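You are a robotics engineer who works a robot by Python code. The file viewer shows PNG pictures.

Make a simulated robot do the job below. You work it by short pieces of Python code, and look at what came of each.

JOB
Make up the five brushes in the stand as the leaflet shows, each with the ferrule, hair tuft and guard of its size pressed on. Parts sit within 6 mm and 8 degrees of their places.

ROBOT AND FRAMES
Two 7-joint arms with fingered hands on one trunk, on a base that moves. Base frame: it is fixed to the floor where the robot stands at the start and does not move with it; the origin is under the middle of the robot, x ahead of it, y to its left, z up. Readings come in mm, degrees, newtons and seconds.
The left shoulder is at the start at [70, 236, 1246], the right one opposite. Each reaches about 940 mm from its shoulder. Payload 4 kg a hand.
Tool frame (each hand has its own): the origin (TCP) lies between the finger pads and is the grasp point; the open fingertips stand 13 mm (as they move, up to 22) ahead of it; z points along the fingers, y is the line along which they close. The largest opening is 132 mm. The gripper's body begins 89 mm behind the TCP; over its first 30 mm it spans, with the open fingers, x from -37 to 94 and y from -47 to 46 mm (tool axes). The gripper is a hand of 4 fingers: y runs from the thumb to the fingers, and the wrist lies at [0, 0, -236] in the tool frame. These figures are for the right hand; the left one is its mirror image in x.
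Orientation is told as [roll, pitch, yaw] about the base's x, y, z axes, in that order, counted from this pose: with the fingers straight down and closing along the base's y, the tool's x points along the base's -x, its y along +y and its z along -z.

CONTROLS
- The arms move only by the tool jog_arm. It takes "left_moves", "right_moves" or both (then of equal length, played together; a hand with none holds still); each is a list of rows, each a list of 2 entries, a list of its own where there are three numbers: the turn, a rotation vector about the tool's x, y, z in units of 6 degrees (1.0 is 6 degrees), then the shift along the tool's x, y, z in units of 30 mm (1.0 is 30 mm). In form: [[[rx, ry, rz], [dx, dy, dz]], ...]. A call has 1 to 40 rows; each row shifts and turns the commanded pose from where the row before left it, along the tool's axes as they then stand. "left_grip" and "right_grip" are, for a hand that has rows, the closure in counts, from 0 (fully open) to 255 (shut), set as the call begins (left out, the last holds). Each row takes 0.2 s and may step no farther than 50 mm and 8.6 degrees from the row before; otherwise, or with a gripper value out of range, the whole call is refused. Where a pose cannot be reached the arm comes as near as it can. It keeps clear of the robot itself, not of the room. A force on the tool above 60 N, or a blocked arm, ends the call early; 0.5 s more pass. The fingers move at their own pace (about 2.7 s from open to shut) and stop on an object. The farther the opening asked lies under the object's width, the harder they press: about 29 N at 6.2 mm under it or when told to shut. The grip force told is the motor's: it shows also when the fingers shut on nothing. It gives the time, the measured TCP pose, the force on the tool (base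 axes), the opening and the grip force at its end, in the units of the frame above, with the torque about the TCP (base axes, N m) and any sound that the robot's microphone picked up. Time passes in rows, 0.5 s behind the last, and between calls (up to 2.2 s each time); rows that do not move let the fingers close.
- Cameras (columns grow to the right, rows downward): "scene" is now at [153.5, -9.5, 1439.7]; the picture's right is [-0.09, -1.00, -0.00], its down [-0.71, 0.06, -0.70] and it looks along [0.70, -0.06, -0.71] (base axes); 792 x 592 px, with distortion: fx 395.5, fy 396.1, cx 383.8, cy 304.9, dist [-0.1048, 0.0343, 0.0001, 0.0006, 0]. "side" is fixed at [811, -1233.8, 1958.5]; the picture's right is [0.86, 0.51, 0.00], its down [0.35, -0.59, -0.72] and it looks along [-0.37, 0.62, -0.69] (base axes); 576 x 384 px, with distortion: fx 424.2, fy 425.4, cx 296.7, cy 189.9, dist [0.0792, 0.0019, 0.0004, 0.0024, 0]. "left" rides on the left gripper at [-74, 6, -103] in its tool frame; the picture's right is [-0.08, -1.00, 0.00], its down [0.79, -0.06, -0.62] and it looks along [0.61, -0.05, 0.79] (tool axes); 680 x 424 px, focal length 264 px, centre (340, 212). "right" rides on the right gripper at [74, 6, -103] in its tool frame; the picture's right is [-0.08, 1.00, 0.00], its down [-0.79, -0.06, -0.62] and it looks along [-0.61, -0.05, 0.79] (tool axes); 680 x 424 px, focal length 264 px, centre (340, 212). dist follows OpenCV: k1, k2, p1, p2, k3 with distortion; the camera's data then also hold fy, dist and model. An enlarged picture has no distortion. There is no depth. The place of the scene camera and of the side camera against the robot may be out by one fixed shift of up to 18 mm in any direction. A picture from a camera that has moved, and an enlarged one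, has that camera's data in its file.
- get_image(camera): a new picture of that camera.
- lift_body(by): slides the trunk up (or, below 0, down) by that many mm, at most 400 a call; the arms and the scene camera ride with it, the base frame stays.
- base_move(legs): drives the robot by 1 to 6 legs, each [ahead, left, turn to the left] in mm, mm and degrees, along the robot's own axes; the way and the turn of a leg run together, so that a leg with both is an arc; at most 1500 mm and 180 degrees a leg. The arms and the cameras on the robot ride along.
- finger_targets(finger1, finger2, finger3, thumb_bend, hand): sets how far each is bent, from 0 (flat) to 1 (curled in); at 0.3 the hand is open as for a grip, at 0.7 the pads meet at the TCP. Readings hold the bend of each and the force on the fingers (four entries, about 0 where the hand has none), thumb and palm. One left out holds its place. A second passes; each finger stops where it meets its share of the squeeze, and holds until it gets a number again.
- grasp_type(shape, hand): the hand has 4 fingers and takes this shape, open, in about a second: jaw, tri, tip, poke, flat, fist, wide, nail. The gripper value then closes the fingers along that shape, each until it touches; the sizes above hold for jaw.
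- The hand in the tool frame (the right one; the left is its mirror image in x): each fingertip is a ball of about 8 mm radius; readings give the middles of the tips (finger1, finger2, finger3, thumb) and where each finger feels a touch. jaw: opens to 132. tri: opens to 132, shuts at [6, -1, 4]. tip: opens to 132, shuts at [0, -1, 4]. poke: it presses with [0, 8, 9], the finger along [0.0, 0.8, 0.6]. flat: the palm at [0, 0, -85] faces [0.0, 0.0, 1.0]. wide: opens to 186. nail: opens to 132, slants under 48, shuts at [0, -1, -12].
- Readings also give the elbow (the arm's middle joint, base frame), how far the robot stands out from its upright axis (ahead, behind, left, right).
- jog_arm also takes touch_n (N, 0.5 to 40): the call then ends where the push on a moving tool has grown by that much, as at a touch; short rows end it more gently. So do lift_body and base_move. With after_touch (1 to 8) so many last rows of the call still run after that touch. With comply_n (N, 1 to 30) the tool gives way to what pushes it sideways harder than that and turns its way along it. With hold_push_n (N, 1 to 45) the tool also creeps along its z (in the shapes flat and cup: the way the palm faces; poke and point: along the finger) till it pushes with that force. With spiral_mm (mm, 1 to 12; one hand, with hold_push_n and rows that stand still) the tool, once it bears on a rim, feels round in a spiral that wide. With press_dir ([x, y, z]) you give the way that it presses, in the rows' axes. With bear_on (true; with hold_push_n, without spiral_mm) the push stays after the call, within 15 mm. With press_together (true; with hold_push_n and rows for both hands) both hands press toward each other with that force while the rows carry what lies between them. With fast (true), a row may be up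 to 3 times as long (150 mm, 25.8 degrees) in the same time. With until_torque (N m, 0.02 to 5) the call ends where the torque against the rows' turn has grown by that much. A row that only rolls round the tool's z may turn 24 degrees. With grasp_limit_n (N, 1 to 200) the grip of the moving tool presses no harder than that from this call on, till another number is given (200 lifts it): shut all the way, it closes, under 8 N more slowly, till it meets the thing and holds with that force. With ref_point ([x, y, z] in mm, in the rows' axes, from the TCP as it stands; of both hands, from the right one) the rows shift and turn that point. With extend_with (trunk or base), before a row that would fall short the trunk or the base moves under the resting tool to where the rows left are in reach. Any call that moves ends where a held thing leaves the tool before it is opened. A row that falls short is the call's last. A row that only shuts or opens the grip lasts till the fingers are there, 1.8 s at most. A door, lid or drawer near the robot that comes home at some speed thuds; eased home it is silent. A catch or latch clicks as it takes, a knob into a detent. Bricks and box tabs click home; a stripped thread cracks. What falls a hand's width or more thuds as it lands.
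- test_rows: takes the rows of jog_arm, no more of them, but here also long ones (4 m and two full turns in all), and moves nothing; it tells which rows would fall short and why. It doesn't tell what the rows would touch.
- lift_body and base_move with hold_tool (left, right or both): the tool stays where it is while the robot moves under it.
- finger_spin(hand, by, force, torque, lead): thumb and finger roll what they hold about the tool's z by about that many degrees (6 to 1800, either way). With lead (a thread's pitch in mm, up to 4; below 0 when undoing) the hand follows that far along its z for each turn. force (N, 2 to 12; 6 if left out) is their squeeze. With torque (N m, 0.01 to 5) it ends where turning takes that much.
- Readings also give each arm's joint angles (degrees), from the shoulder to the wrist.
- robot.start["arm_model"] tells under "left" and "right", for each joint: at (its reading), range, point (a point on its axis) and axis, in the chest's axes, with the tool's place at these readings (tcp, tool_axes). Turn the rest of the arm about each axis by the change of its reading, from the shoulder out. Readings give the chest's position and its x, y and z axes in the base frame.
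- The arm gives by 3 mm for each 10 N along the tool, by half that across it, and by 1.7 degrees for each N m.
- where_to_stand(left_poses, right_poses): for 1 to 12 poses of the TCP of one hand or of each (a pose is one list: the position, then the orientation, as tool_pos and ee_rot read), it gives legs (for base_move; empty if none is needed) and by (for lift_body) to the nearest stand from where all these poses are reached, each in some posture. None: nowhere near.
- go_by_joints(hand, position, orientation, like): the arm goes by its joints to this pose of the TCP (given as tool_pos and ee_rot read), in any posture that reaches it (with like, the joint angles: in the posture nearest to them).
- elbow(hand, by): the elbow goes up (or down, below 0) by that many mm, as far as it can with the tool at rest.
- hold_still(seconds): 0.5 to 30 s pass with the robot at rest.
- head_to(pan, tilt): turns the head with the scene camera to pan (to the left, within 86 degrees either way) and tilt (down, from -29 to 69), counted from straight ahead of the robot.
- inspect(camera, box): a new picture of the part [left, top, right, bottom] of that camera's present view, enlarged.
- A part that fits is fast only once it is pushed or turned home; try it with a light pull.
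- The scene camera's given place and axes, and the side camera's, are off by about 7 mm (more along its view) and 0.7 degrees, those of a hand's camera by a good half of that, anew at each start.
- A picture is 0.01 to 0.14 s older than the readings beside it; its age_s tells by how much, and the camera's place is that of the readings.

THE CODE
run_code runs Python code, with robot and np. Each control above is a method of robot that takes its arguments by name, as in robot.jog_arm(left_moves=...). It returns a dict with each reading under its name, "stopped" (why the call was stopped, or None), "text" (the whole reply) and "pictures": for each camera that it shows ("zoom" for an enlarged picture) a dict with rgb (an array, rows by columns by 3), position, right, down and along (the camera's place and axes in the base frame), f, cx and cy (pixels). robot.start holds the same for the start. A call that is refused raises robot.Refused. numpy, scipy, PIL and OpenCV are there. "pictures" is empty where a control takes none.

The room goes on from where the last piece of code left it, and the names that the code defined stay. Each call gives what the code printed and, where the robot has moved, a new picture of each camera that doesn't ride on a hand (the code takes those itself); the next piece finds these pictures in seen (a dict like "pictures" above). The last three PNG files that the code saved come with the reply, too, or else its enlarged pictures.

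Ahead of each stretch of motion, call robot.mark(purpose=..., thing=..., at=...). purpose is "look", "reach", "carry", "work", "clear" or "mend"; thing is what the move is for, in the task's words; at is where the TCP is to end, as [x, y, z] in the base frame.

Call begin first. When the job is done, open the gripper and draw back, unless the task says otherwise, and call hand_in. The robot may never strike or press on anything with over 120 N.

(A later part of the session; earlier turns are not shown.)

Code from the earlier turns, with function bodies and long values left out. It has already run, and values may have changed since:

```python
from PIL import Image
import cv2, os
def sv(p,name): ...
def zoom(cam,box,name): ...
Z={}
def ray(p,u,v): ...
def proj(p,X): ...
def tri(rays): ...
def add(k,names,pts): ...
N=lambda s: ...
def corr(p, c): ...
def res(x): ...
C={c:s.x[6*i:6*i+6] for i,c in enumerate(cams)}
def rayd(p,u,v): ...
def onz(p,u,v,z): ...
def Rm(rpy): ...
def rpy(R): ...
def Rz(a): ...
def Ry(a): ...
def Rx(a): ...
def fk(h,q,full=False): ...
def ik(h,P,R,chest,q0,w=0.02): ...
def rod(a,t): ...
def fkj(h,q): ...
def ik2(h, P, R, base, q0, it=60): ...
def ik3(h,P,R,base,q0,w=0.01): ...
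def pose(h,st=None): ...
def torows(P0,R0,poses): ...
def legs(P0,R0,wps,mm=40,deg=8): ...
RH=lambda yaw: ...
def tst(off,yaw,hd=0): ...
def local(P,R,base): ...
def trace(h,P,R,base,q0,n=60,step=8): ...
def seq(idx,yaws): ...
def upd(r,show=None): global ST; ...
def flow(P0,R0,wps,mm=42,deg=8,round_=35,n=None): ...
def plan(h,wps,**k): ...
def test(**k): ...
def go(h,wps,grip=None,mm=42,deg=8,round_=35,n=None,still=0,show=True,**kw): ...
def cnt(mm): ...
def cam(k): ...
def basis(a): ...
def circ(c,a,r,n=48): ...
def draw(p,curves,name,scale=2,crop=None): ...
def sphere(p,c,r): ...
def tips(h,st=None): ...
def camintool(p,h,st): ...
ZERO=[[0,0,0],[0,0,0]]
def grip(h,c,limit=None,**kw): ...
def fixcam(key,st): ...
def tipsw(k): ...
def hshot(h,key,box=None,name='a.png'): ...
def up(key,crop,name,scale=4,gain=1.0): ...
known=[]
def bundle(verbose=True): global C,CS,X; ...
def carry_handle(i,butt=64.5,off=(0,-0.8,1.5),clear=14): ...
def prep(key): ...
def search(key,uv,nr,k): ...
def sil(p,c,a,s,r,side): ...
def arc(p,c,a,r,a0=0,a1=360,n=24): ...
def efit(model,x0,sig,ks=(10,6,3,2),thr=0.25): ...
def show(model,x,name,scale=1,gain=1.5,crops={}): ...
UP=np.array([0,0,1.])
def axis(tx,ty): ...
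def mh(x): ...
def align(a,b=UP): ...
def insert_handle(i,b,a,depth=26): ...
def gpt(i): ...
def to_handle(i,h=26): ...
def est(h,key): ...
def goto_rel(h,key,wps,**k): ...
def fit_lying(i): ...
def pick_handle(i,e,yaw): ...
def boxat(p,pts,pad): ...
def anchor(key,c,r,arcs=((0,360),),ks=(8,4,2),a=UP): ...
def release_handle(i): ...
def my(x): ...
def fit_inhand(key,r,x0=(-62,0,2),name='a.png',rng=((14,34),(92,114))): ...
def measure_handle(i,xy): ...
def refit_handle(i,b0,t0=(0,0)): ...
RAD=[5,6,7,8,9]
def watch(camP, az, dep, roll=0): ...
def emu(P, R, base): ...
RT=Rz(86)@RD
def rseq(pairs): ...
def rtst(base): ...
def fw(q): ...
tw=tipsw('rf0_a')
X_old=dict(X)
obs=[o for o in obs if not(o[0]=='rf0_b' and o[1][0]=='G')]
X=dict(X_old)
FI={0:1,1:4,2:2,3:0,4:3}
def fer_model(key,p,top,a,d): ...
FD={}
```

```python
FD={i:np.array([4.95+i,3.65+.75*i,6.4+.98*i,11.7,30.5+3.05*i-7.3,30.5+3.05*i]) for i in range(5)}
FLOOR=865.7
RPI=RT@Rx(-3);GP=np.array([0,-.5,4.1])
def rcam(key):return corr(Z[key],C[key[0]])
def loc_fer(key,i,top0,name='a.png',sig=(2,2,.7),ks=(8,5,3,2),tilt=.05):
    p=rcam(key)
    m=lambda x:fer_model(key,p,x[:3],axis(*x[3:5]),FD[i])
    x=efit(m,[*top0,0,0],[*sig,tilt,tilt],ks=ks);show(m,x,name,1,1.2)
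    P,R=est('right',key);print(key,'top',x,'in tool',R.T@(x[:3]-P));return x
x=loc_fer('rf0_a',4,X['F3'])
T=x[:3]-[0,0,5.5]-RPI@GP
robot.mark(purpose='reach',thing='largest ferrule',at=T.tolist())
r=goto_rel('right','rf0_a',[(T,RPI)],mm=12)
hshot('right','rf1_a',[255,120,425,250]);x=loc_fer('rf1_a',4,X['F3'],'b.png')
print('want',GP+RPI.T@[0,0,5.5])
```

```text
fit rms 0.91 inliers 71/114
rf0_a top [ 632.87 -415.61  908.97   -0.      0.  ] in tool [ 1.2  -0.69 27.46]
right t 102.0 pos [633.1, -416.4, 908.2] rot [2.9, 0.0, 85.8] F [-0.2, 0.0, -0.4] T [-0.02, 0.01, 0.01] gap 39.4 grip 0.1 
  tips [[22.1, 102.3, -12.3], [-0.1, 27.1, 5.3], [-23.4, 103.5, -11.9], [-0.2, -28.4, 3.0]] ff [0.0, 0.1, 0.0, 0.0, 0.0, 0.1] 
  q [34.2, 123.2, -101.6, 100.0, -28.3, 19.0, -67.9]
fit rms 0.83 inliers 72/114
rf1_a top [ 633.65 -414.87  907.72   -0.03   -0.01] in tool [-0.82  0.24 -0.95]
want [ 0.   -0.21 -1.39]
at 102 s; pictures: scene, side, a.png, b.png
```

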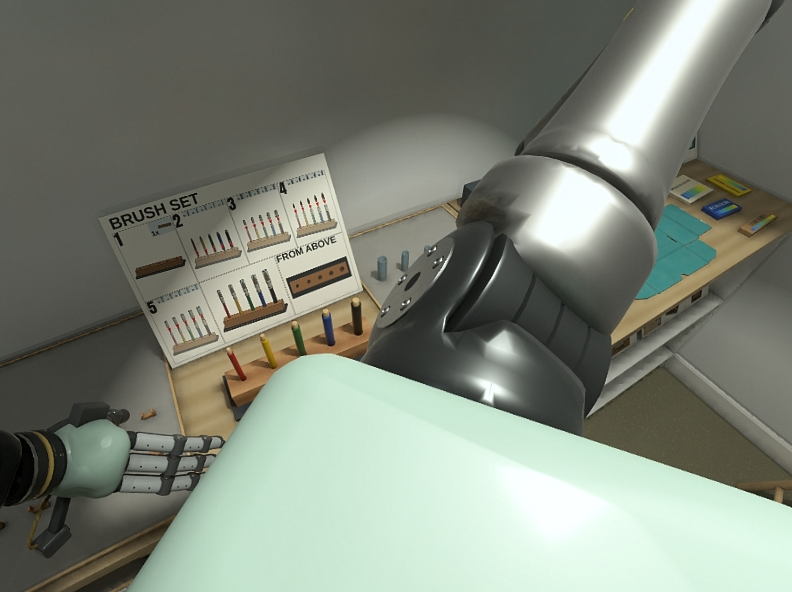

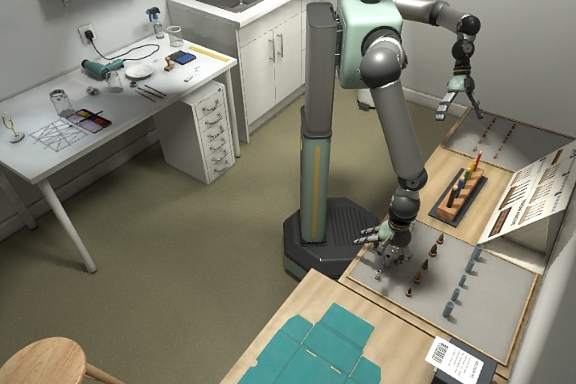

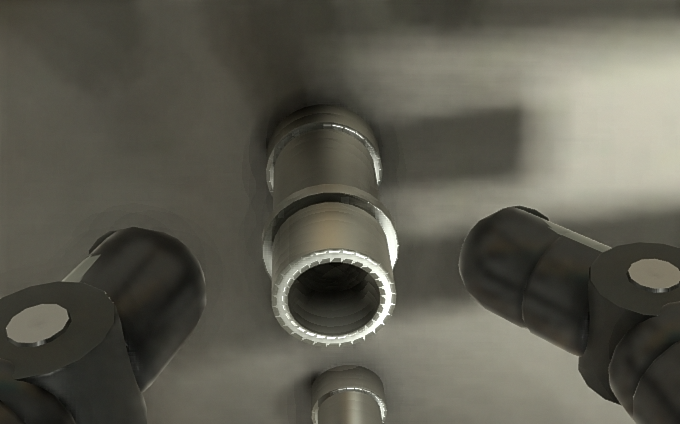

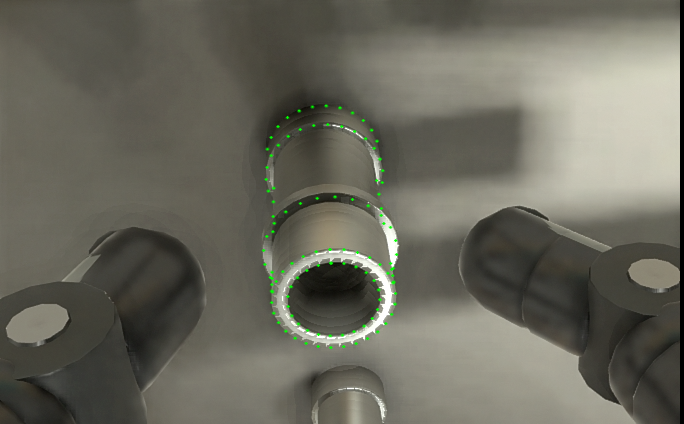

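```python
r=grip('right',255,14);print(r.get('right_touch'))
hshot('right','rf2_a',[255,120,425,250]);x=loc_fer('rf2_a',4,X['F3'],'b.png',tilt=2)
```

```text
right t 103.7 pos [633.3, -416.4, 908.4] rot [2.9, 0.0, 85.8] F [-0.7, -0.1, -0.3] T [-0.01, 0.02, 0.02] gap 15.3 grip 14.4 
  tips [[23.0, 98.6, -10.7], [-0.7, 14.3, 5.3], [-22.9, 98.3, -10.2], [0.6, -16.6, 3.3]] ff [0.1, 7.4, 0.0, 0.0, 7.8, 0.0] 
  q [34.2, 123.2, -101.5, 100.0, -28.4, 19.0, -67.9]
[None, [0.9, 9.1, 5.0], None, [1.2, -10.2, 4.2]]
fit rms 0.88 inliers 71/114
rf2_a top [ 634.13 -415.5   908.31    0.61   -0.21] in tool [-0.17 -0.06 -1.36]
at 104 s; pictures: scene, side, a.png, b.png
```

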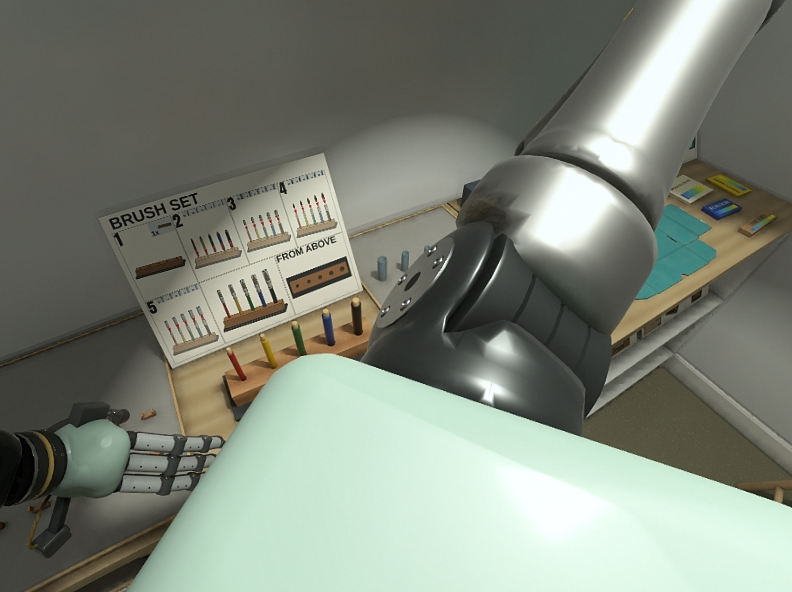

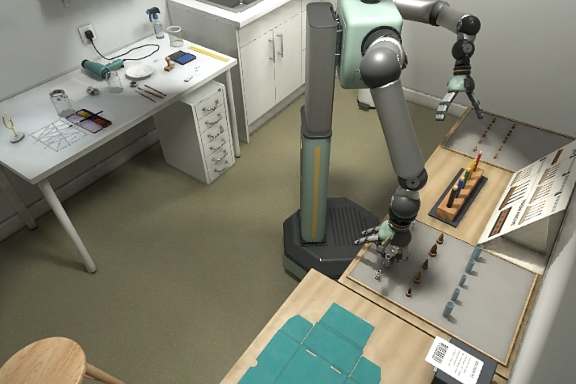

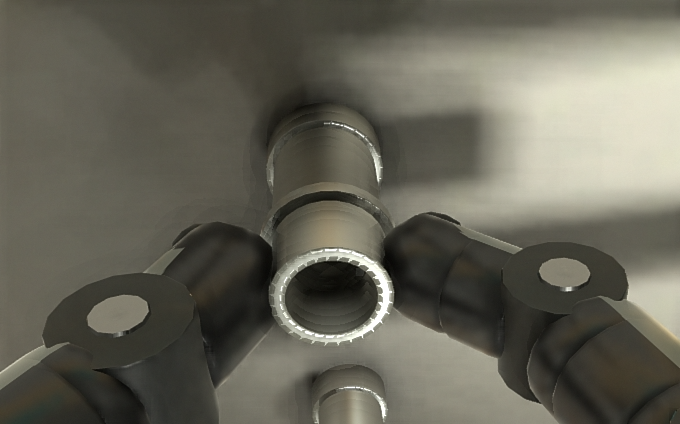

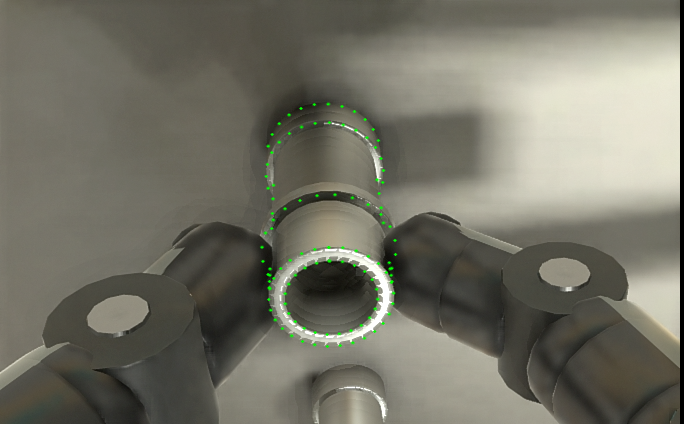

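```python
hshot('left','lw1_a',[250,150,385,260],'a.png');Z['dw1']=zoom('side',[420,140,510,225],'b.png')
cl=cam('lw1_a');cl=corr(Z['lw1_a'],C['l']+CS['lw0']);cd=cam('dw1');cd=corr(Z['dw1'],C['d'])
HT={}
def hand_model(key,p,top,a,i,rt,s1=70,tip=True):
    M=[]
    for sd in(1,-1):M+=[(key,p,sil(p,top,a,-np.linspace(15,s1,10),RAD[i],sd)),(key,p,sil(p,top,a,-np.linspace(2.5,9,4),rt,sd))]
    M+=[(key,p,arc(p,top-12*a,a,RAD[i],-70,70,7))]
    if tip:M+=[(key,p,arc(p,top,a,rt-1,120,240,6))]
    return M
allm=[]
for i in range(5):
    H=X['H%d'%i]
    def m(x,i=i,H=H):
        a=x[:3]-(H-[0,0,14]);a/=np.linalg.norm(a)
        return hand_model('lw1_a',cl,x[:3],a,i,x[3])+hand_model('dw1',cd,x[:3],a,i,x[3],35)
    x=efit(m,[H[0],H[1],995.6,.72*RAD[i]],[2,2,2,.5],ks=(8,5,3,2));HT[i]=x[:3];print(i,x,x[:3]-H);allm+=m(x)
show(lambda x:allm,None,'a.png',2,1.2,{'lw1_a':[90,60,560,400],'dw1':[220,30,420,300]})
```

```text
fit rms 0.86 inliers 61/82
0 [750.13 111.26 996.65   3.51] [ 0.06  0.35 91.57]
fit rms 0.66 inliers 71/82
1 [745.32  54.   996.55   4.24] [ 0.99 -1.52 91.47]
fit rms 0.76 inliers 62/82
2 [739.25   0.18 996.04   4.68] [ 0.52  0.41 90.96]
fit rms 0.67 inliers 73/82
3 [734.12 -56.53 996.56   5.53] [ 1.17 -0.67 91.48]
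fit rms 0.71 inliers 64/82
4 [ 727.32 -111.84  996.43    6.38] [ 0.02 -0.44 91.35]
at 104 s; pictures: b.png, a.png
```

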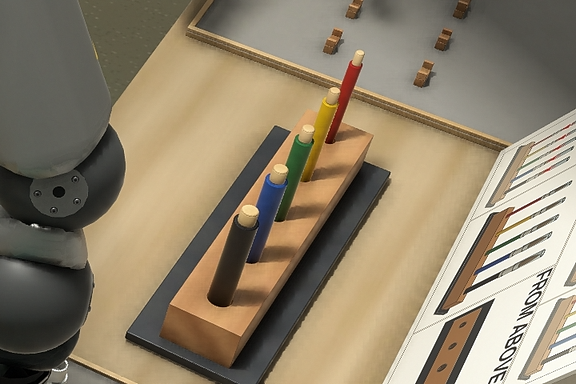

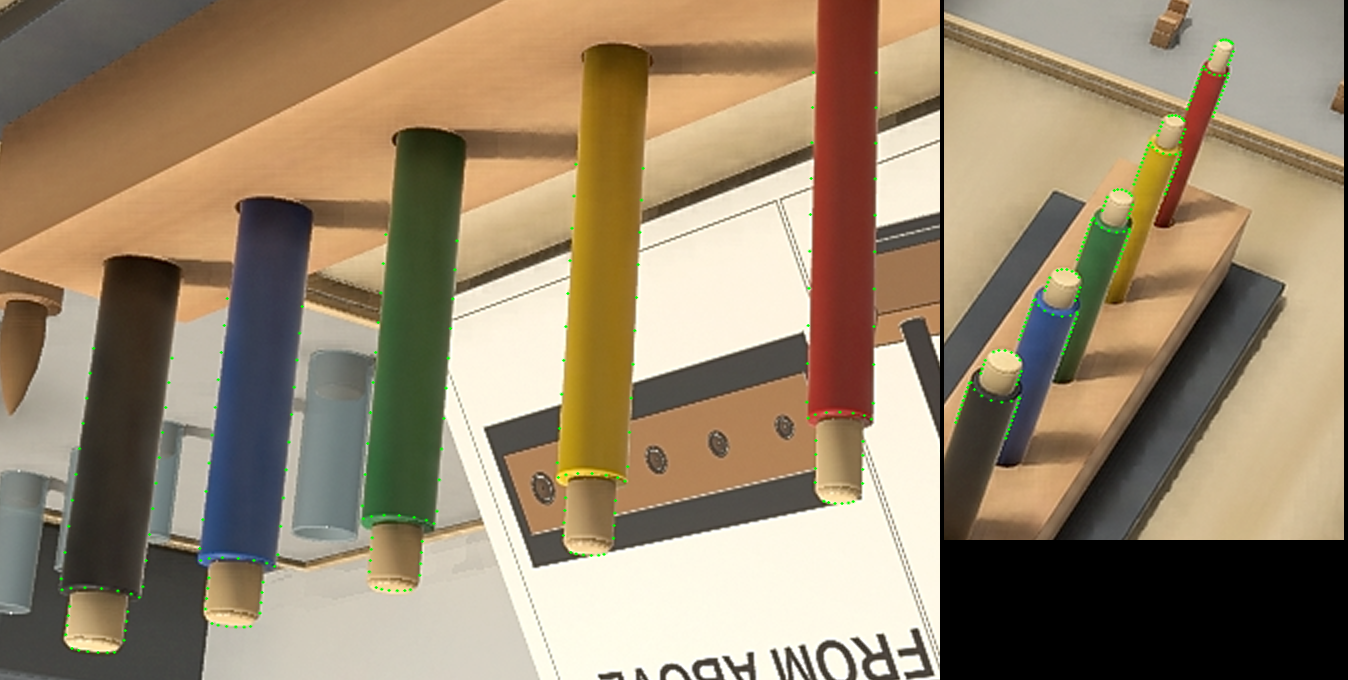

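```python
RTN=[0.7*r_ for r_ in RAD]
def carry_part(i,bot_tool,target,clear,thing,lift=30,over=22):
    P,R=pose('right');T=np.array(target)+[0,0,clear]-RPI@bot_tool
    robot.mark(purpose='carry',thing=thing,at=(T-[0,0,clear+12]).tolist())
    up_=T+[0,0,over];d=(up_-P)[:2];d/=np.linalg.norm(d)
    return go('right',[(P+[0,0,lift+15],R),(up_-[*(d*70),0]+[0,0,4],RPI),(up_,RPI),(T,RPI)],mm=36,round_=20)
def look2(tag,c,h=60):
    hshot('right','r%s_a'%tag,[270,95,410,235],'a.png')
    pl=hshot('left','l%s'%tag,None,'b.png');hshot('left','l%s_a'%tag,boxat(pl,[c-[0,0,25],c+[0,0,h]],5),'b.png')
    Image.fromarray(Z['l%s_a'%tag]['rgb'][::-1,::-1]).save('b.png')
P,R=est('right','rf2_a');bt=R.T@(x[:3]-FD[4][5]*UP-P) if False else np.array([-0.2,-0.1,-1.3])+RPI.T@(-FD[4][5]*UP)
r=carry_part(4,bt,HT[4],8,'largest ferrule');print(r.get('right_touch'))
look2('m0',HT[4])
```

```text
right t 107.0 pos [726.8, -110.2, 1043.4] rot [2.9, 0.0, 85.8] F [-0.3, 0.8, -0.1] T [-0.03, -0.03, 0.0] gap 15.3 grip 6.6 
  tips [[22.7, 78.9, 4.6], [-0.7, 14.3, 5.3], [-22.8, 80.3, 2.9], [0.6, -16.6, 3.3]] ff [0.0, 4.9, 0.1, 0.0, 5.2, 0.0] 
  q [15.6, 123.4, -34.0, 128.8, -59.3, 18.2, -23.2]
[None, [1.9, 7.9, 4.6], None, [1.6, -9.4, 4.1]]
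at 107 s; pictures: scene, side, a.png, b.png
```

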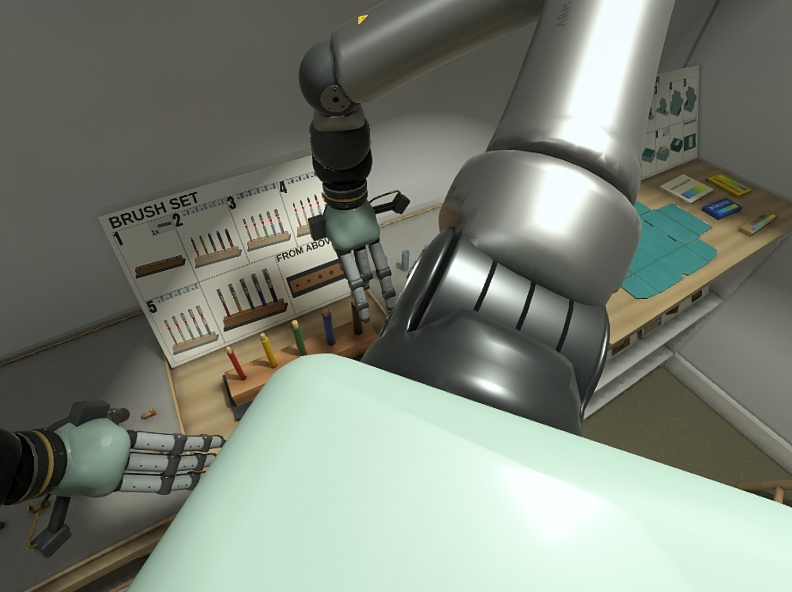

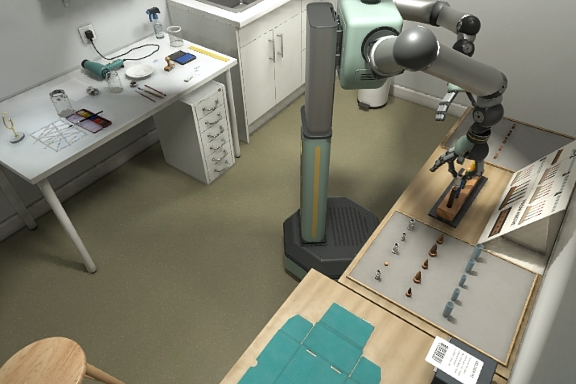

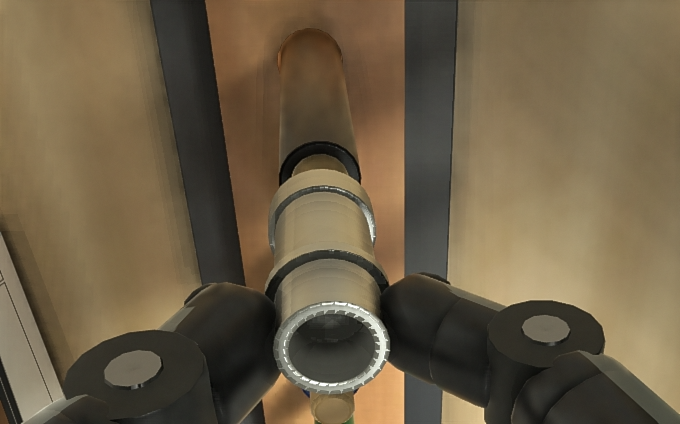

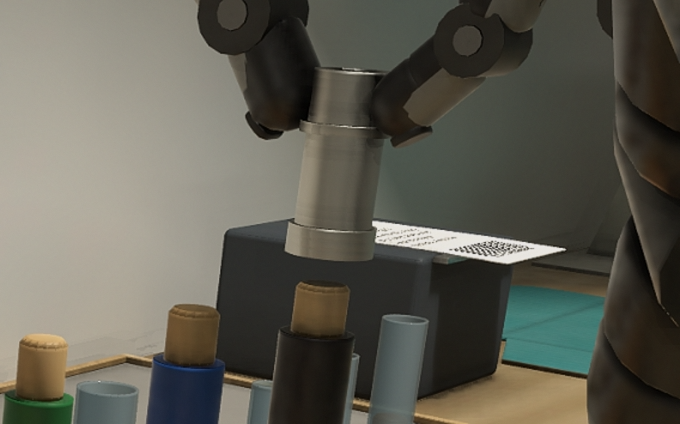

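```python
def shiftcam(p,v):q=dict(p);q['position']=p['position']+v;return q
def fer_side(key,p,top,a,d):
    rb,rh,rr,zm,zb,L=d;M=[]
    for sd in(1,-1):M+=[(key,p,sil(p,top,a,-np.linspace(zm+5.5,zb-3,8),rb,sd)),(key,p,sil(p,top,a,-np.linspace(zb+1.5,L-1.5,5),rr,sd))]
    M+=[(key,p,arc(p,top-L*a,a,rr,-70,70,12)),(key,p,arc(p,top-zb*a,a,rr,-70,70,10))]
    return M
def fit_fer_on(tag,i,bot0=None,tilt0=(0,0),ks=(9,6,3,2),tenon=True):
    kr,kl='r%s_a'%tag,'l%s_a'%tag;cr=rcam(kr);cl=corr(Z[kl],C['l']+CS['lw0']);H=X['H%d'%i];d=FD[i]
    P,R=est('right',kr)
    if bot0 is None:bot0=P+R@(np.array([0,-.3,-1.3])+RPI.T@(-d[5]*UP))
    def m(x):
        ht=x[:3];ah=ht-(H-[0,0,14]);ah/=np.linalg.norm(ah);b=x[3:6];a=axis(*x[6:8]);top=b+d[5]*a
        c1=shiftcam(cr,x[8:11]);c2=shiftcam(cl,cl['right']*x[11]+cl['down']*x[12]);M=[]
        M+=[(kr,c1,arc(c1,top,a,d[0],0,360,30)),(kr,c1,arc(c1,top-d[3]*a,a,d[2],-60,60,12)),(kr,c1,arc(c1,top-d[4]*a,a,d[2],-90,90,16)),(kr,c1,arc(c1,b,a,d[2],-65,65,12))]
        for sd in(1,-1):M+=[(kr,c1,sil(c1,ht,ah,-np.linspace(20,84,12),RAD[i],sd))]
        if tenon:M+=[(kr,c1,arc(c1,ht-12*ah,ah,RAD[i],-60,60,12))]
        M+=[(kr,c1,arc(c1,H,UP,RAD[i]+.4,-60,60,8))]
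        M+=fer_side(kl,c2,top,a,d)
        M+=hand_model(kl,c2,ht,ah,i,RTN[i],24,tenon) if tenon else [(kl,c2,sil(c2,ht,ah,-np.linspace(15,24,8),RAD[i],sd)) for sd in(1,-1)]
        return M
    x=efit(m,[*HT[i],*bot0,*tilt0,0,0,0,0,0],[1.5,1.5,.3,3,3,2,4,4,1,1,1,.7,.7],ks=ks)
    show(m,x,'a.png',2,1.3,{kr:[200,0,480,424],kl:[200,0,500,424]})
    ah=x[:3]-(H-[0,0,14])
    print('handle top',x[:3],'lean',np.degrees(ah[:2]/ah[2]),'| bottom - top',x[3:6]-x[:3],'tilt',x[6:8],'| cam',x[8:])
    print('ferrule top in tool',R.T@(x[3:6]+d[5]*axis(*x[6:8])-x[8:11]-P));return x
x=fit_fer_on('m0',4)
```

```text
fit rms 0.68 inliers 157/203
handle top [ 727.1  -111.19  996.4 ] lean [-0.11  0.11] | bottom - top [ 0.19 -1.26  7.01] tilt [-0.18 -0.84] | cam [-0.5  -1.55  1.47  0.11  0.11]
ferrule top in tool [ 0.86 -0.16 -0.94]
at 107 s; pictures: a.png
```

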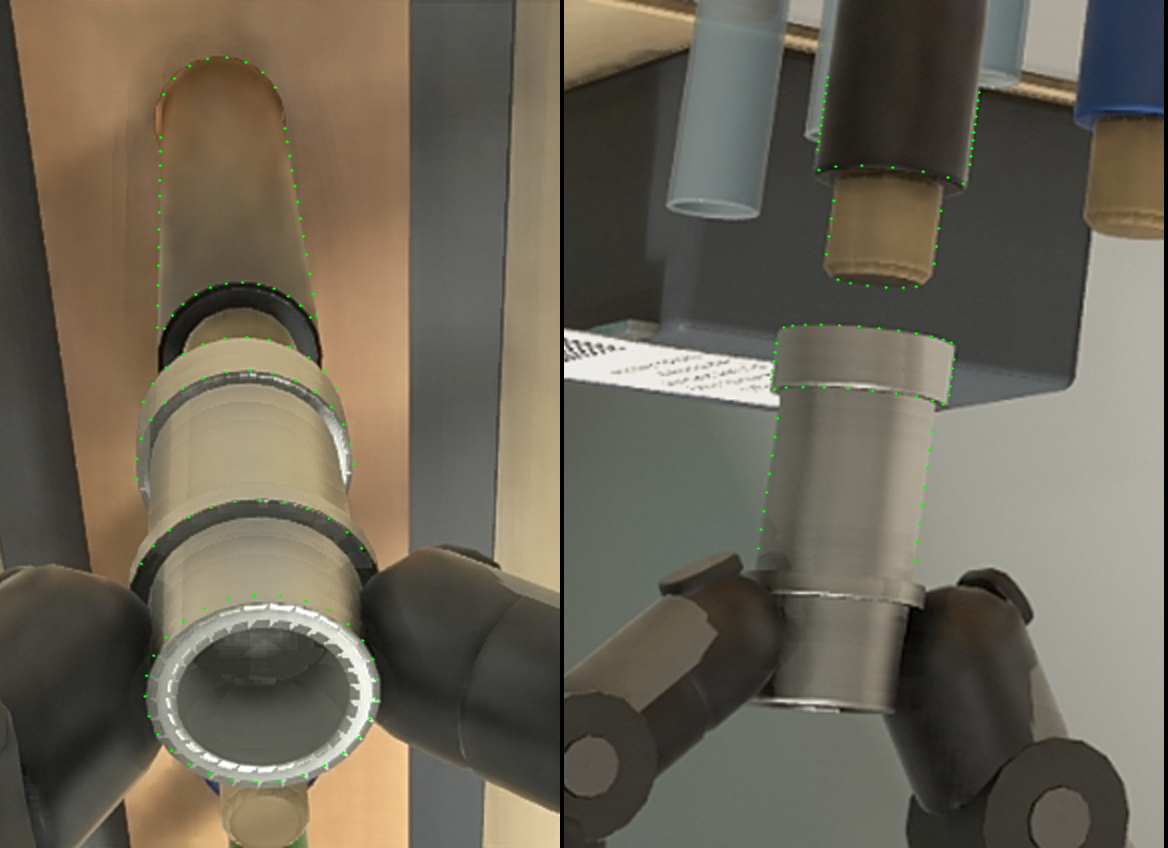

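```python
def nudge(b,a,goal,ag=UP,n=2,**kw):
    """move the held part so that its point b goes to goal and its axis a to ag"""
    P,R=pose('right');Q=align(a,ag)
    rows=torows(P,R,flow(P,R,[(np.array(goal)+Q@(P-b),Q@R)],n=n));assert test(right_moves=rows)
    return upd(robot.jog_arm(right_moves=rows,**kw),['right'])
r=nudge(x[3:6],axis(*x[6:8]),x[:3]+[0,0,1.5]);print(r.get('right_touch'))
look2('m1',HT[4]);x=fit_fer_on('m1',4,HT[4]+[0,0,1.5])
```

```text
right t 107.6 pos [726.5, -109.2, 1039.8] rot [3.1, 0.5, 85.8] F [0.8, -0.2, -0.1] T [0.01, 0.01, 0.02] gap 15.3 grip 6.6 
  tips [[22.7, 78.9, 4.6], [-0.7, 14.3, 5.3], [-22.8, 80.3, 2.9], [0.6, -16.6, 3.3]] ff [0.0, 4.9, 0.1, 0.0, 5.2, 0.0] 
  q [14.3, 122.5, -33.1, 128.6, -59.7, 17.5, -22.8]
[None, [1.6, 7.7, 5.4], None, [0.9, -10.5, 3.8]]
fit rms 0.80 inliers 133/203
handle top [ 727.31 -110.1   996.43] lean [0.  0.7] | bottom - top [ 0.96 -1.59  2.46] tilt [-1.38  4.38] | cam [ 0.43 -2.12  6.51  0.6   0.11]
ferrule top in tool [-2.67 -0.23  4.51]
at 108 s; pictures: scene, side, b.png, a.png
```

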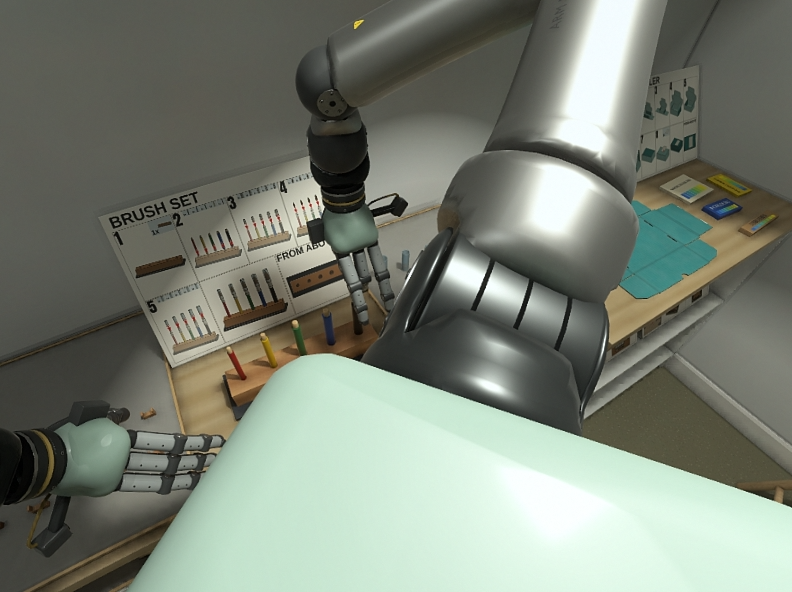

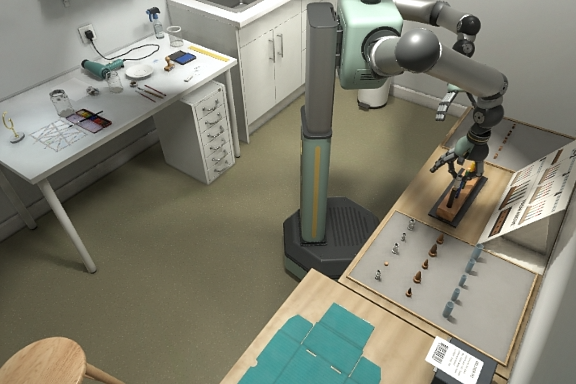

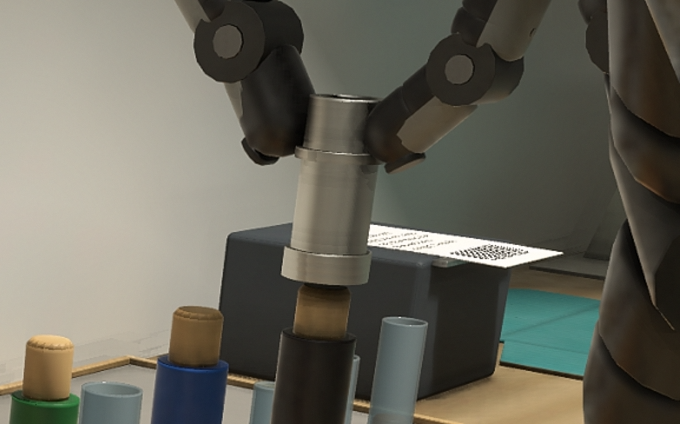

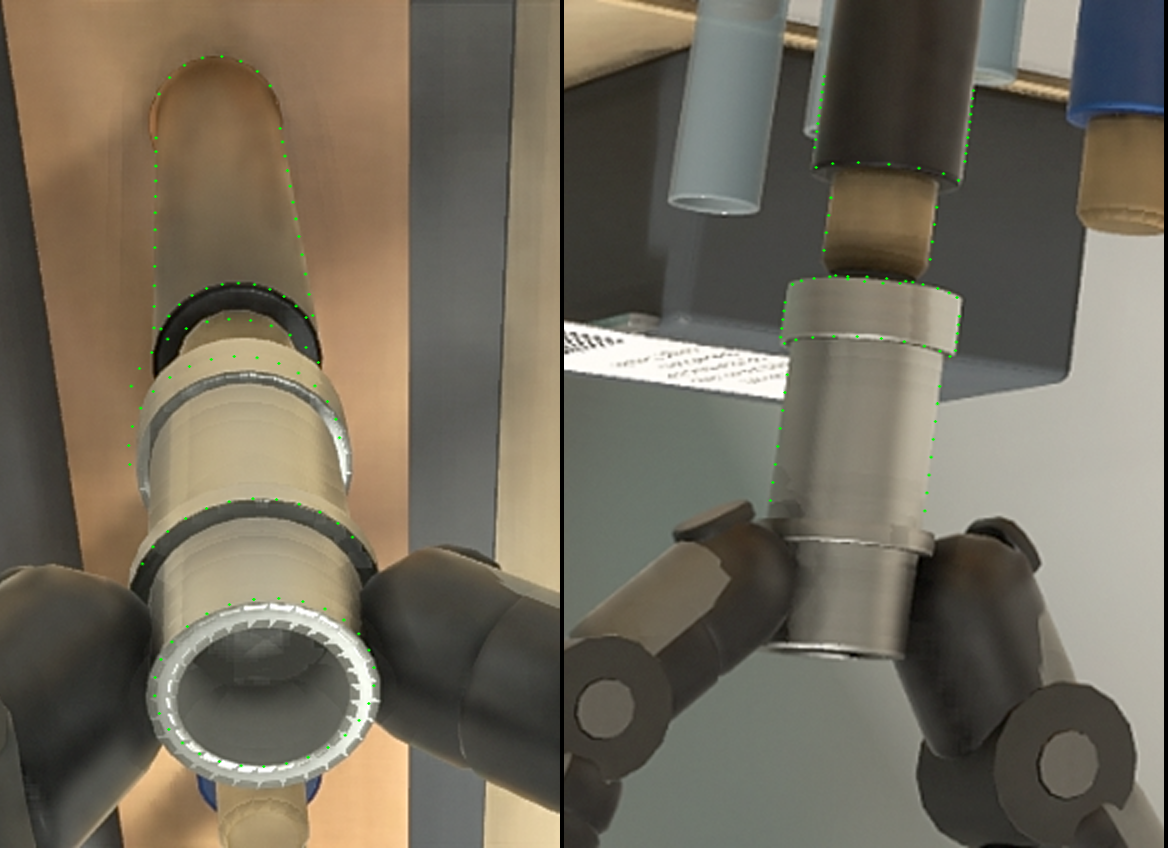

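```python
INH={}
def fit_fer_on(tag,i,tenon=True,ks2=(5,3,2),depth=0):
    kr,kl='r%s_a'%tag,'l%s_a'%tag;cr=rcam(kr);cl=corr(Z[kl],C['l']+CS['lw0']);H=X['H%d'%i];d=FD[i]
    P,R=est('right',kr)
    def m(x,part=True):
        ht=x[:3];ah=ht-(H-[0,0,14]);ah/=np.linalg.norm(ah)
        top=P+x[8:11]+R@x[3:6];a=R@RPI.T@axis(*x[6:8]);b=top-d[5]*a
        c1=shiftcam(cr,x[8:11]);c2=shiftcam(cl,cl['right']*x[11]+cl['down']*x[12]);M=[]
        for sd in(1,-1):M+=[(kr,c1,sil(c1,ht,ah,-np.linspace(20+2*depth,84,12),RAD[i],sd))]
        if tenon:M+=[(kr,c1,arc(c1,ht-12*ah,ah,RAD[i],-60,60,12))]
        M+=[(kr,c1,arc(c1,H,UP,RAD[i]+.4,-60,60,8))]
        M+=hand_model(kl,c2,ht,ah,i,RTN[i],24,False) if tenon else [(kl,c2,sil(c2,ht,ah,-np.linspace(15,24,8),RAD[i],sd)) for sd in(1,-1)]
        if part:
            M+=[(kr,c1,arc(c1,top,a,d[0],0,360,30)),(kr,c1,arc(c1,top-d[3]*a,a,d[2],-60,60,12)),(kr,c1,arc(c1,top-d[4]*a,a,d[2],-90,90,16)),(kr,c1,arc(c1,b,a,d[2],-65,65,12))]
            M+=fer_side(kl,c2,top,a,d)
        return M
    sg=[1.2,1.2,.2,.7,.7,.7,2,2,1,1,.7,.7,.7]
    x=efit(lambda x:m(x,False),[*HT[i],*INH['top'],*INH['tilt'],0,0,0,0,0],sg,ks=(9,6,3))
    x=efit(m,x,sg,ks=ks2)
    show(m,x,'a.png',2,1.3,{kr:[200,0,480,424],kl:[200,0,500,424]})
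    ah=x[:3]-(H-[0,0,14]);ah/=np.linalg.norm(ah);a=R@RPI.T@axis(*x[6:8]);b=P+x[8:11]+R@x[3:6]-d[5]*a
    INH['top']=x[3:6];INH['tilt']=x[6:8];HT[i]=np.array([x[0],x[1],HT[i][2]])
    print('handle top',x[:3],'lean',np.degrees(ah[:2]),'| bottom - top',b-x[:3],'tilt',np.degrees(a[:2]),'| in tool',x[3:8],'cam',x[8:])
    return dict(b=b-x[8:11]+pose('right')[0]-P,a=a,t=x[:3]-x[8:11]+pose('right')[0]-P,at=ah)
FD={i:np.array([4.97+i,3.65+.75*i,6.4+.98*i,12.0,30.8+3.05*i-7.3,30.8+3.05*i]) for i in range(5)}
HT[4]=np.array([727.1,-111.3,996.4]);INH.update(top=np.array([.86,-.16,-1.1]),tilt=np.array([0,-.8]))
f=fit_fer_on('m0',4);f=fit_fer_on('m1',4)
```

```text
fit rms 0.79 inliers 63/79
fit rms 0.73 inliers 153/197
handle top [ 727.09 -111.11  996.4 ] lean [-0.12  0.16] | bottom - top [ 0.16 -1.11  6.59] tilt [-0.2  -0.74] | in tool [ 0.6  -0.14 -0.76 -0.1  -0.83] cam [-0.54 -1.51  1.53  0.2  -0.36]
fit rms 0.80 inliers 62/79
fit rms 0.68 inliers 160/197
handle top [ 727.28 -110.96  996.41] lean [-0.01  0.24] | bottom - top [0.08 0.92 1.82] tilt [ 0.1  -0.25] | in tool [ 0.48 -0.13 -0.53 -0.11 -0.81] cam [ 0.66 -0.82  1.21  0.3  -0.19]
at 108 s; pictures: a.png
```

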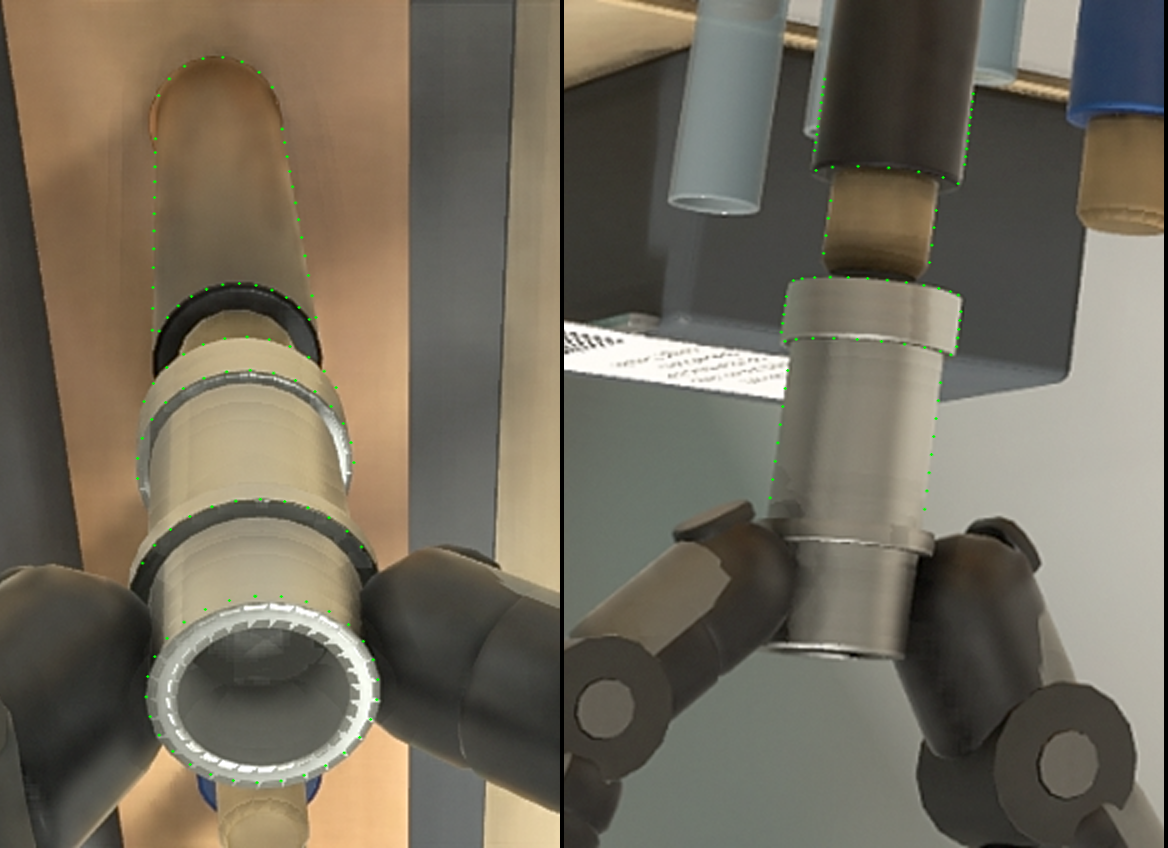

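```python
def slide(dxy,dz,touch,step=2.0,first=0.8,**kw):
    P,R=pose('right');n=int(np.ceil((dz-first)/step))
    ps=[(P+[dxy[0],dxy[1],-z],R) for z in [first]+list(np.linspace(first,dz,n+1)[1:])]
    r=upd(robot.jog_arm(right_moves=torows(P,R,ps),touch_n=touch,**kw),['right']);print('went',pose('right')[0]-P,r.get('right_touch'),snd(r));return r
def snd(r):return [l for l in r['text'].split('\n') if any(w in l.lower() for w in('sound','click','heard','thud','snap'))]
robot.mark(purpose='work',thing='largest ferrule',at=(pose('right')[0]-[0,0,14]).tolist())
r=slide((-.08,-.7),15,4)
look2('m2',HT[4])
```

```text
STOPPED stopped in row 9 (right hand): the force on the tool changed by as much as was asked; the commanded pose now lies on the row's line, as far along as the tool got
right t 110.2 pos [725.7, -109.4, 1025.4] rot [3.1, 0.5, 85.8] F [0.2, -0.5, -0.2] T [0.01, -0.01, 0.01] gap 15.2 grip 11.6 
  tips [[22.7, 78.9, 4.6], [0.3, 13.5, 3.4], [-23.1, 76.7, 4.2], [0.3, -16.3, 2.7]] ff [0.0, 9.1, 0.0, 0.0, 9.8, 0.0] 
  q [13.5, 121.1, -34.4, 128.3, -58.8, 15.4, -23.1]
went [ -0.8  -0.2 -14.4] [None, [1.6, 8.5, 4.3], None, [1.8, -10.1, 4.2]] ['heard: snap']
at 110 s; pictures: scene, side, a.png, b.png
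```

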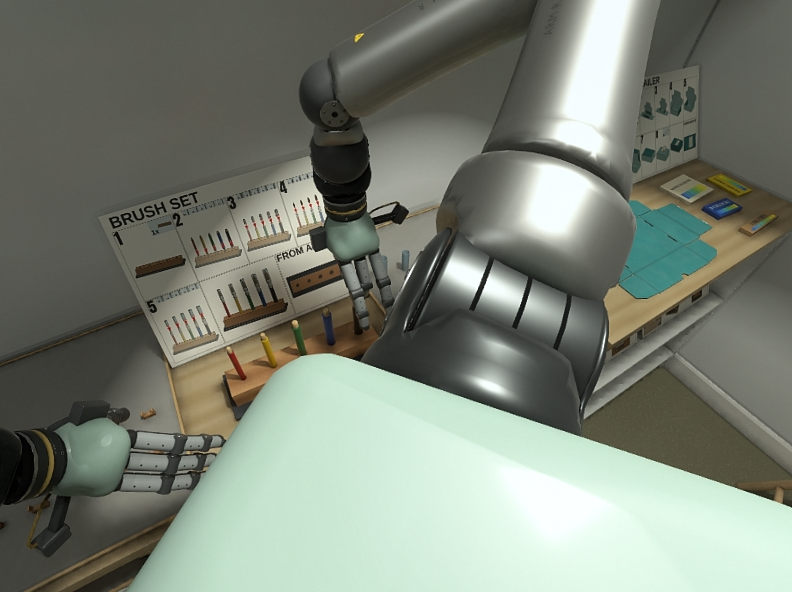

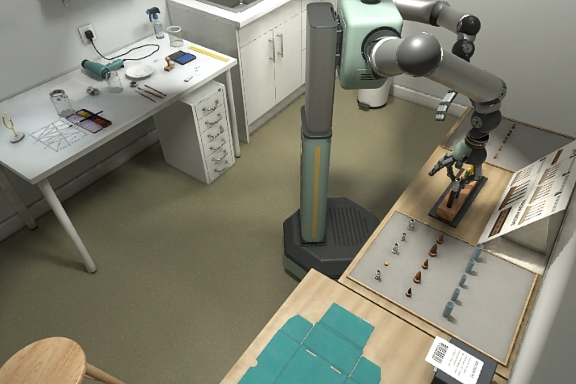

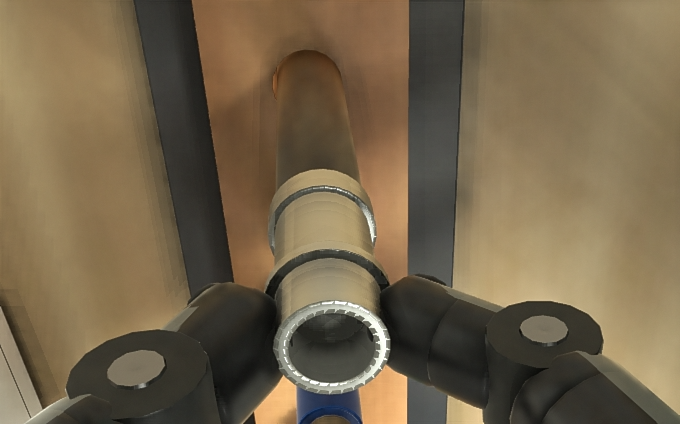

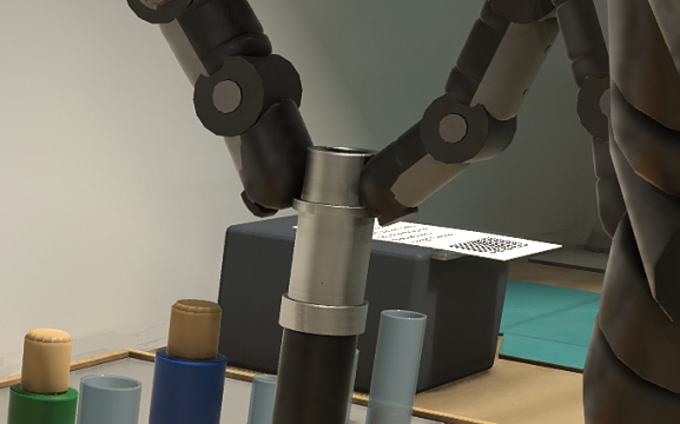

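```python
r=upd(robot.jog_arm(right_moves=[[[0,0,0],(pose('right')[1].T@[0,0,3.5/30]).tolist()]],touch_n=3),['right']);print(snd(r))
look2('m3',HT[4])
a_=Z['lm2_a']['rgb'][::-1,::-1][120:424,200:460];b_=Z['lm3_a']['rgb'][::-1,::-1][120:424,200:460]
Image.fromarray(cv2.resize(np.hstack([a_,b_]),None,fx=2,fy=2,interpolation=cv2.INTER_CUBIC)).save('a.png')
```

```text
right t 110.9 pos [725.1, -111.4, 1029.7] rot [3.1, 0.5, 85.8] F [0.1, -0.4, -0.1] T [0.03, -0.02, -0.01] gap 13.9 grip 6.3 
  tips [[23.9, 77.1, 2.8], [-0.1, 14.1, 5.7], [-23.0, 76.9, 4.5], [0.6, -16.7, 2.6]] ff [0.1, 4.9, 0.0, 0.1, 5.4, 0.1] 
  q [14.1, 121.6, -34.6, 128.6, -58.9, 15.8, -23.1]
[]
at 111 s; pictures: scene, side, b.png, a.png
```

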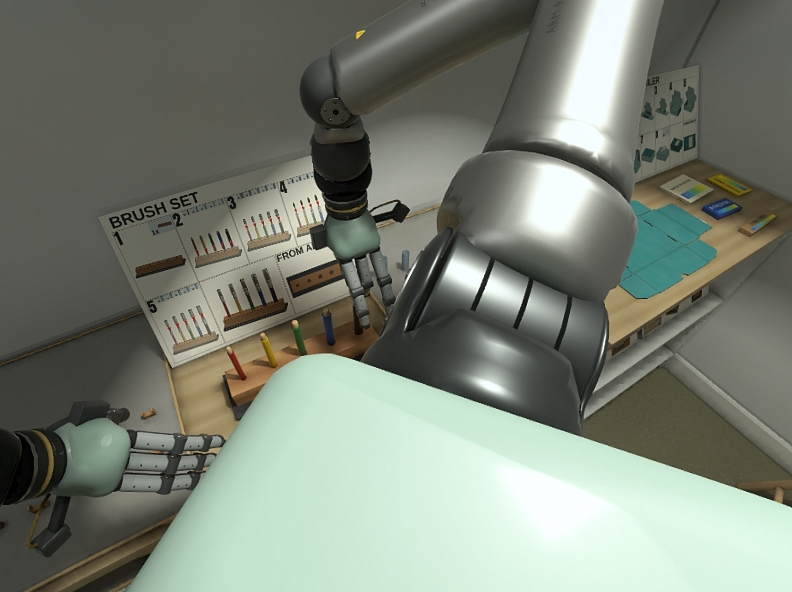

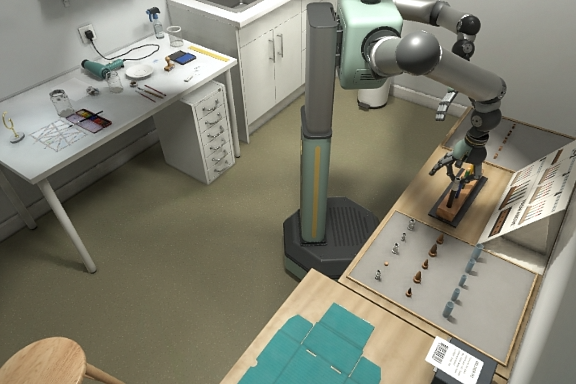

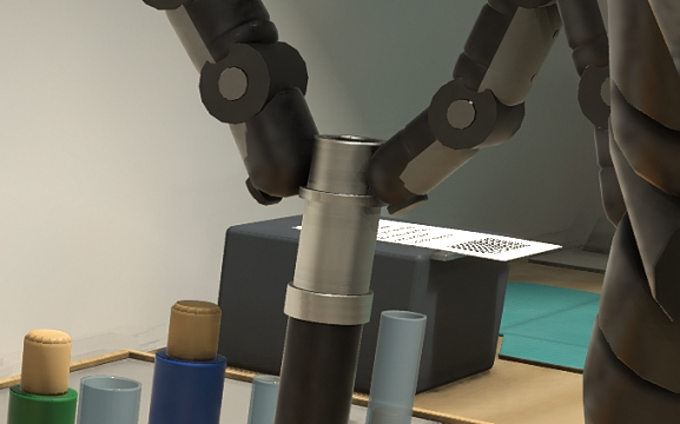

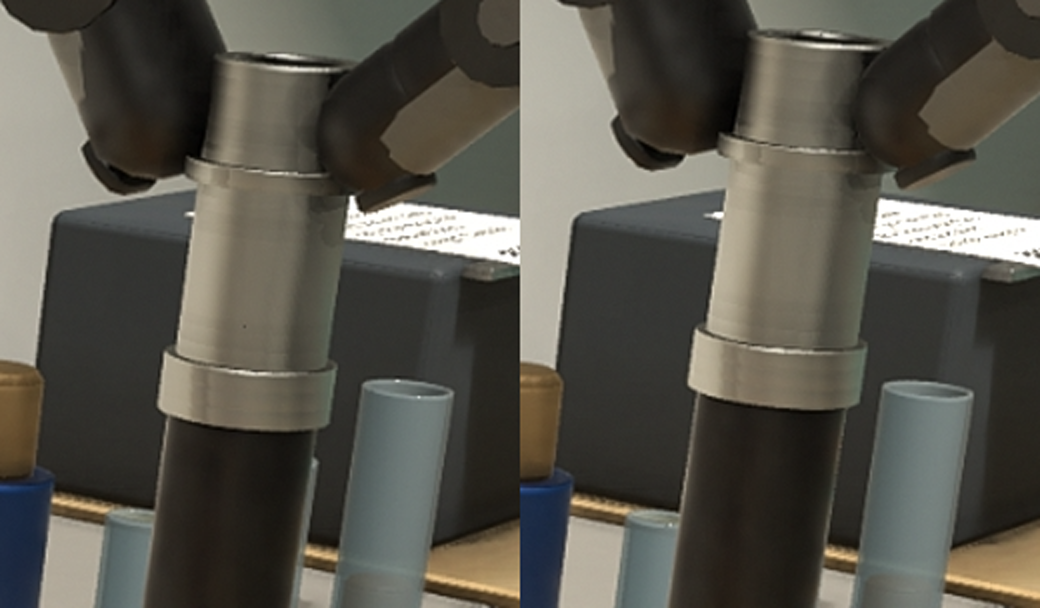

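```python
SZ=['smallest','second smallest','middle','second largest','largest']
def leave_to(T,gap,prev,thing,rise=34,R1=None):
    R1=RPI if R1 is None else R1
    P,R=pose('right');robot.mark(purpose='clear',thing=prev,at=(P+[0,0,rise]).tolist())
    r=upd(robot.jog_arm(right_moves=[ZERO],right_grip=cnt(gap)))
    robot.mark(purpose='reach',thing=thing,at=list(map(float,T)))
    P,R=pose('right');T=np.array(T);d=(T-P)[:2];d/=np.linalg.norm(d);u=P+[0,0,rise]
    return go('right',[(u,R),(u+[*(d*60),0],R),(T+[0,0,48],R1),(T+[0,0,17],R1)],mm=38,round_=20)
def ferT(top):return np.array(top)-[0,0,5.3]-RPI@GP
def fer_hover(i,prev):
    r=leave_to(ferT(X['F%d'%FI[i]]),2*RAD[i]+20,prev,SZ[i]+' ferrule')
    hshot('right','rf0_a',[255,105,425,250]);return loc_fer('rf0_a',i,X['F%d'%FI[i]],'b.png')
x=fer_hover(3,'largest ferrule')
```

```text
right t 114.9 pos [647.3, -234.4, 920.8] rot [2.9, 0.2, 86.3] F [0.0, 0.4, 0.8] T [0.01, -0.01, -0.03] gap 35.3 grip 0.0 
  tips [[22.3, 103.2, -12.8], [0.8, 26.1, 6.1], [-22.9, 102.0, -11.2], [-0.4, -27.2, 3.0]] ff [0.0, 0.0, 0.1, 0.0, 0.0, 0.0] 
  q [26.9, 123.4, -79.6, 126.1, -37.5, 2.5, -45.6]
fit rms 0.83 inliers 90/114
rf0_a top [ 645.77 -234.91  904.25   -0.01   -0.  ] in tool [ 0.55  0.01 16.09]
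at 115 s; pictures: scene, side, a.png, b.png
```

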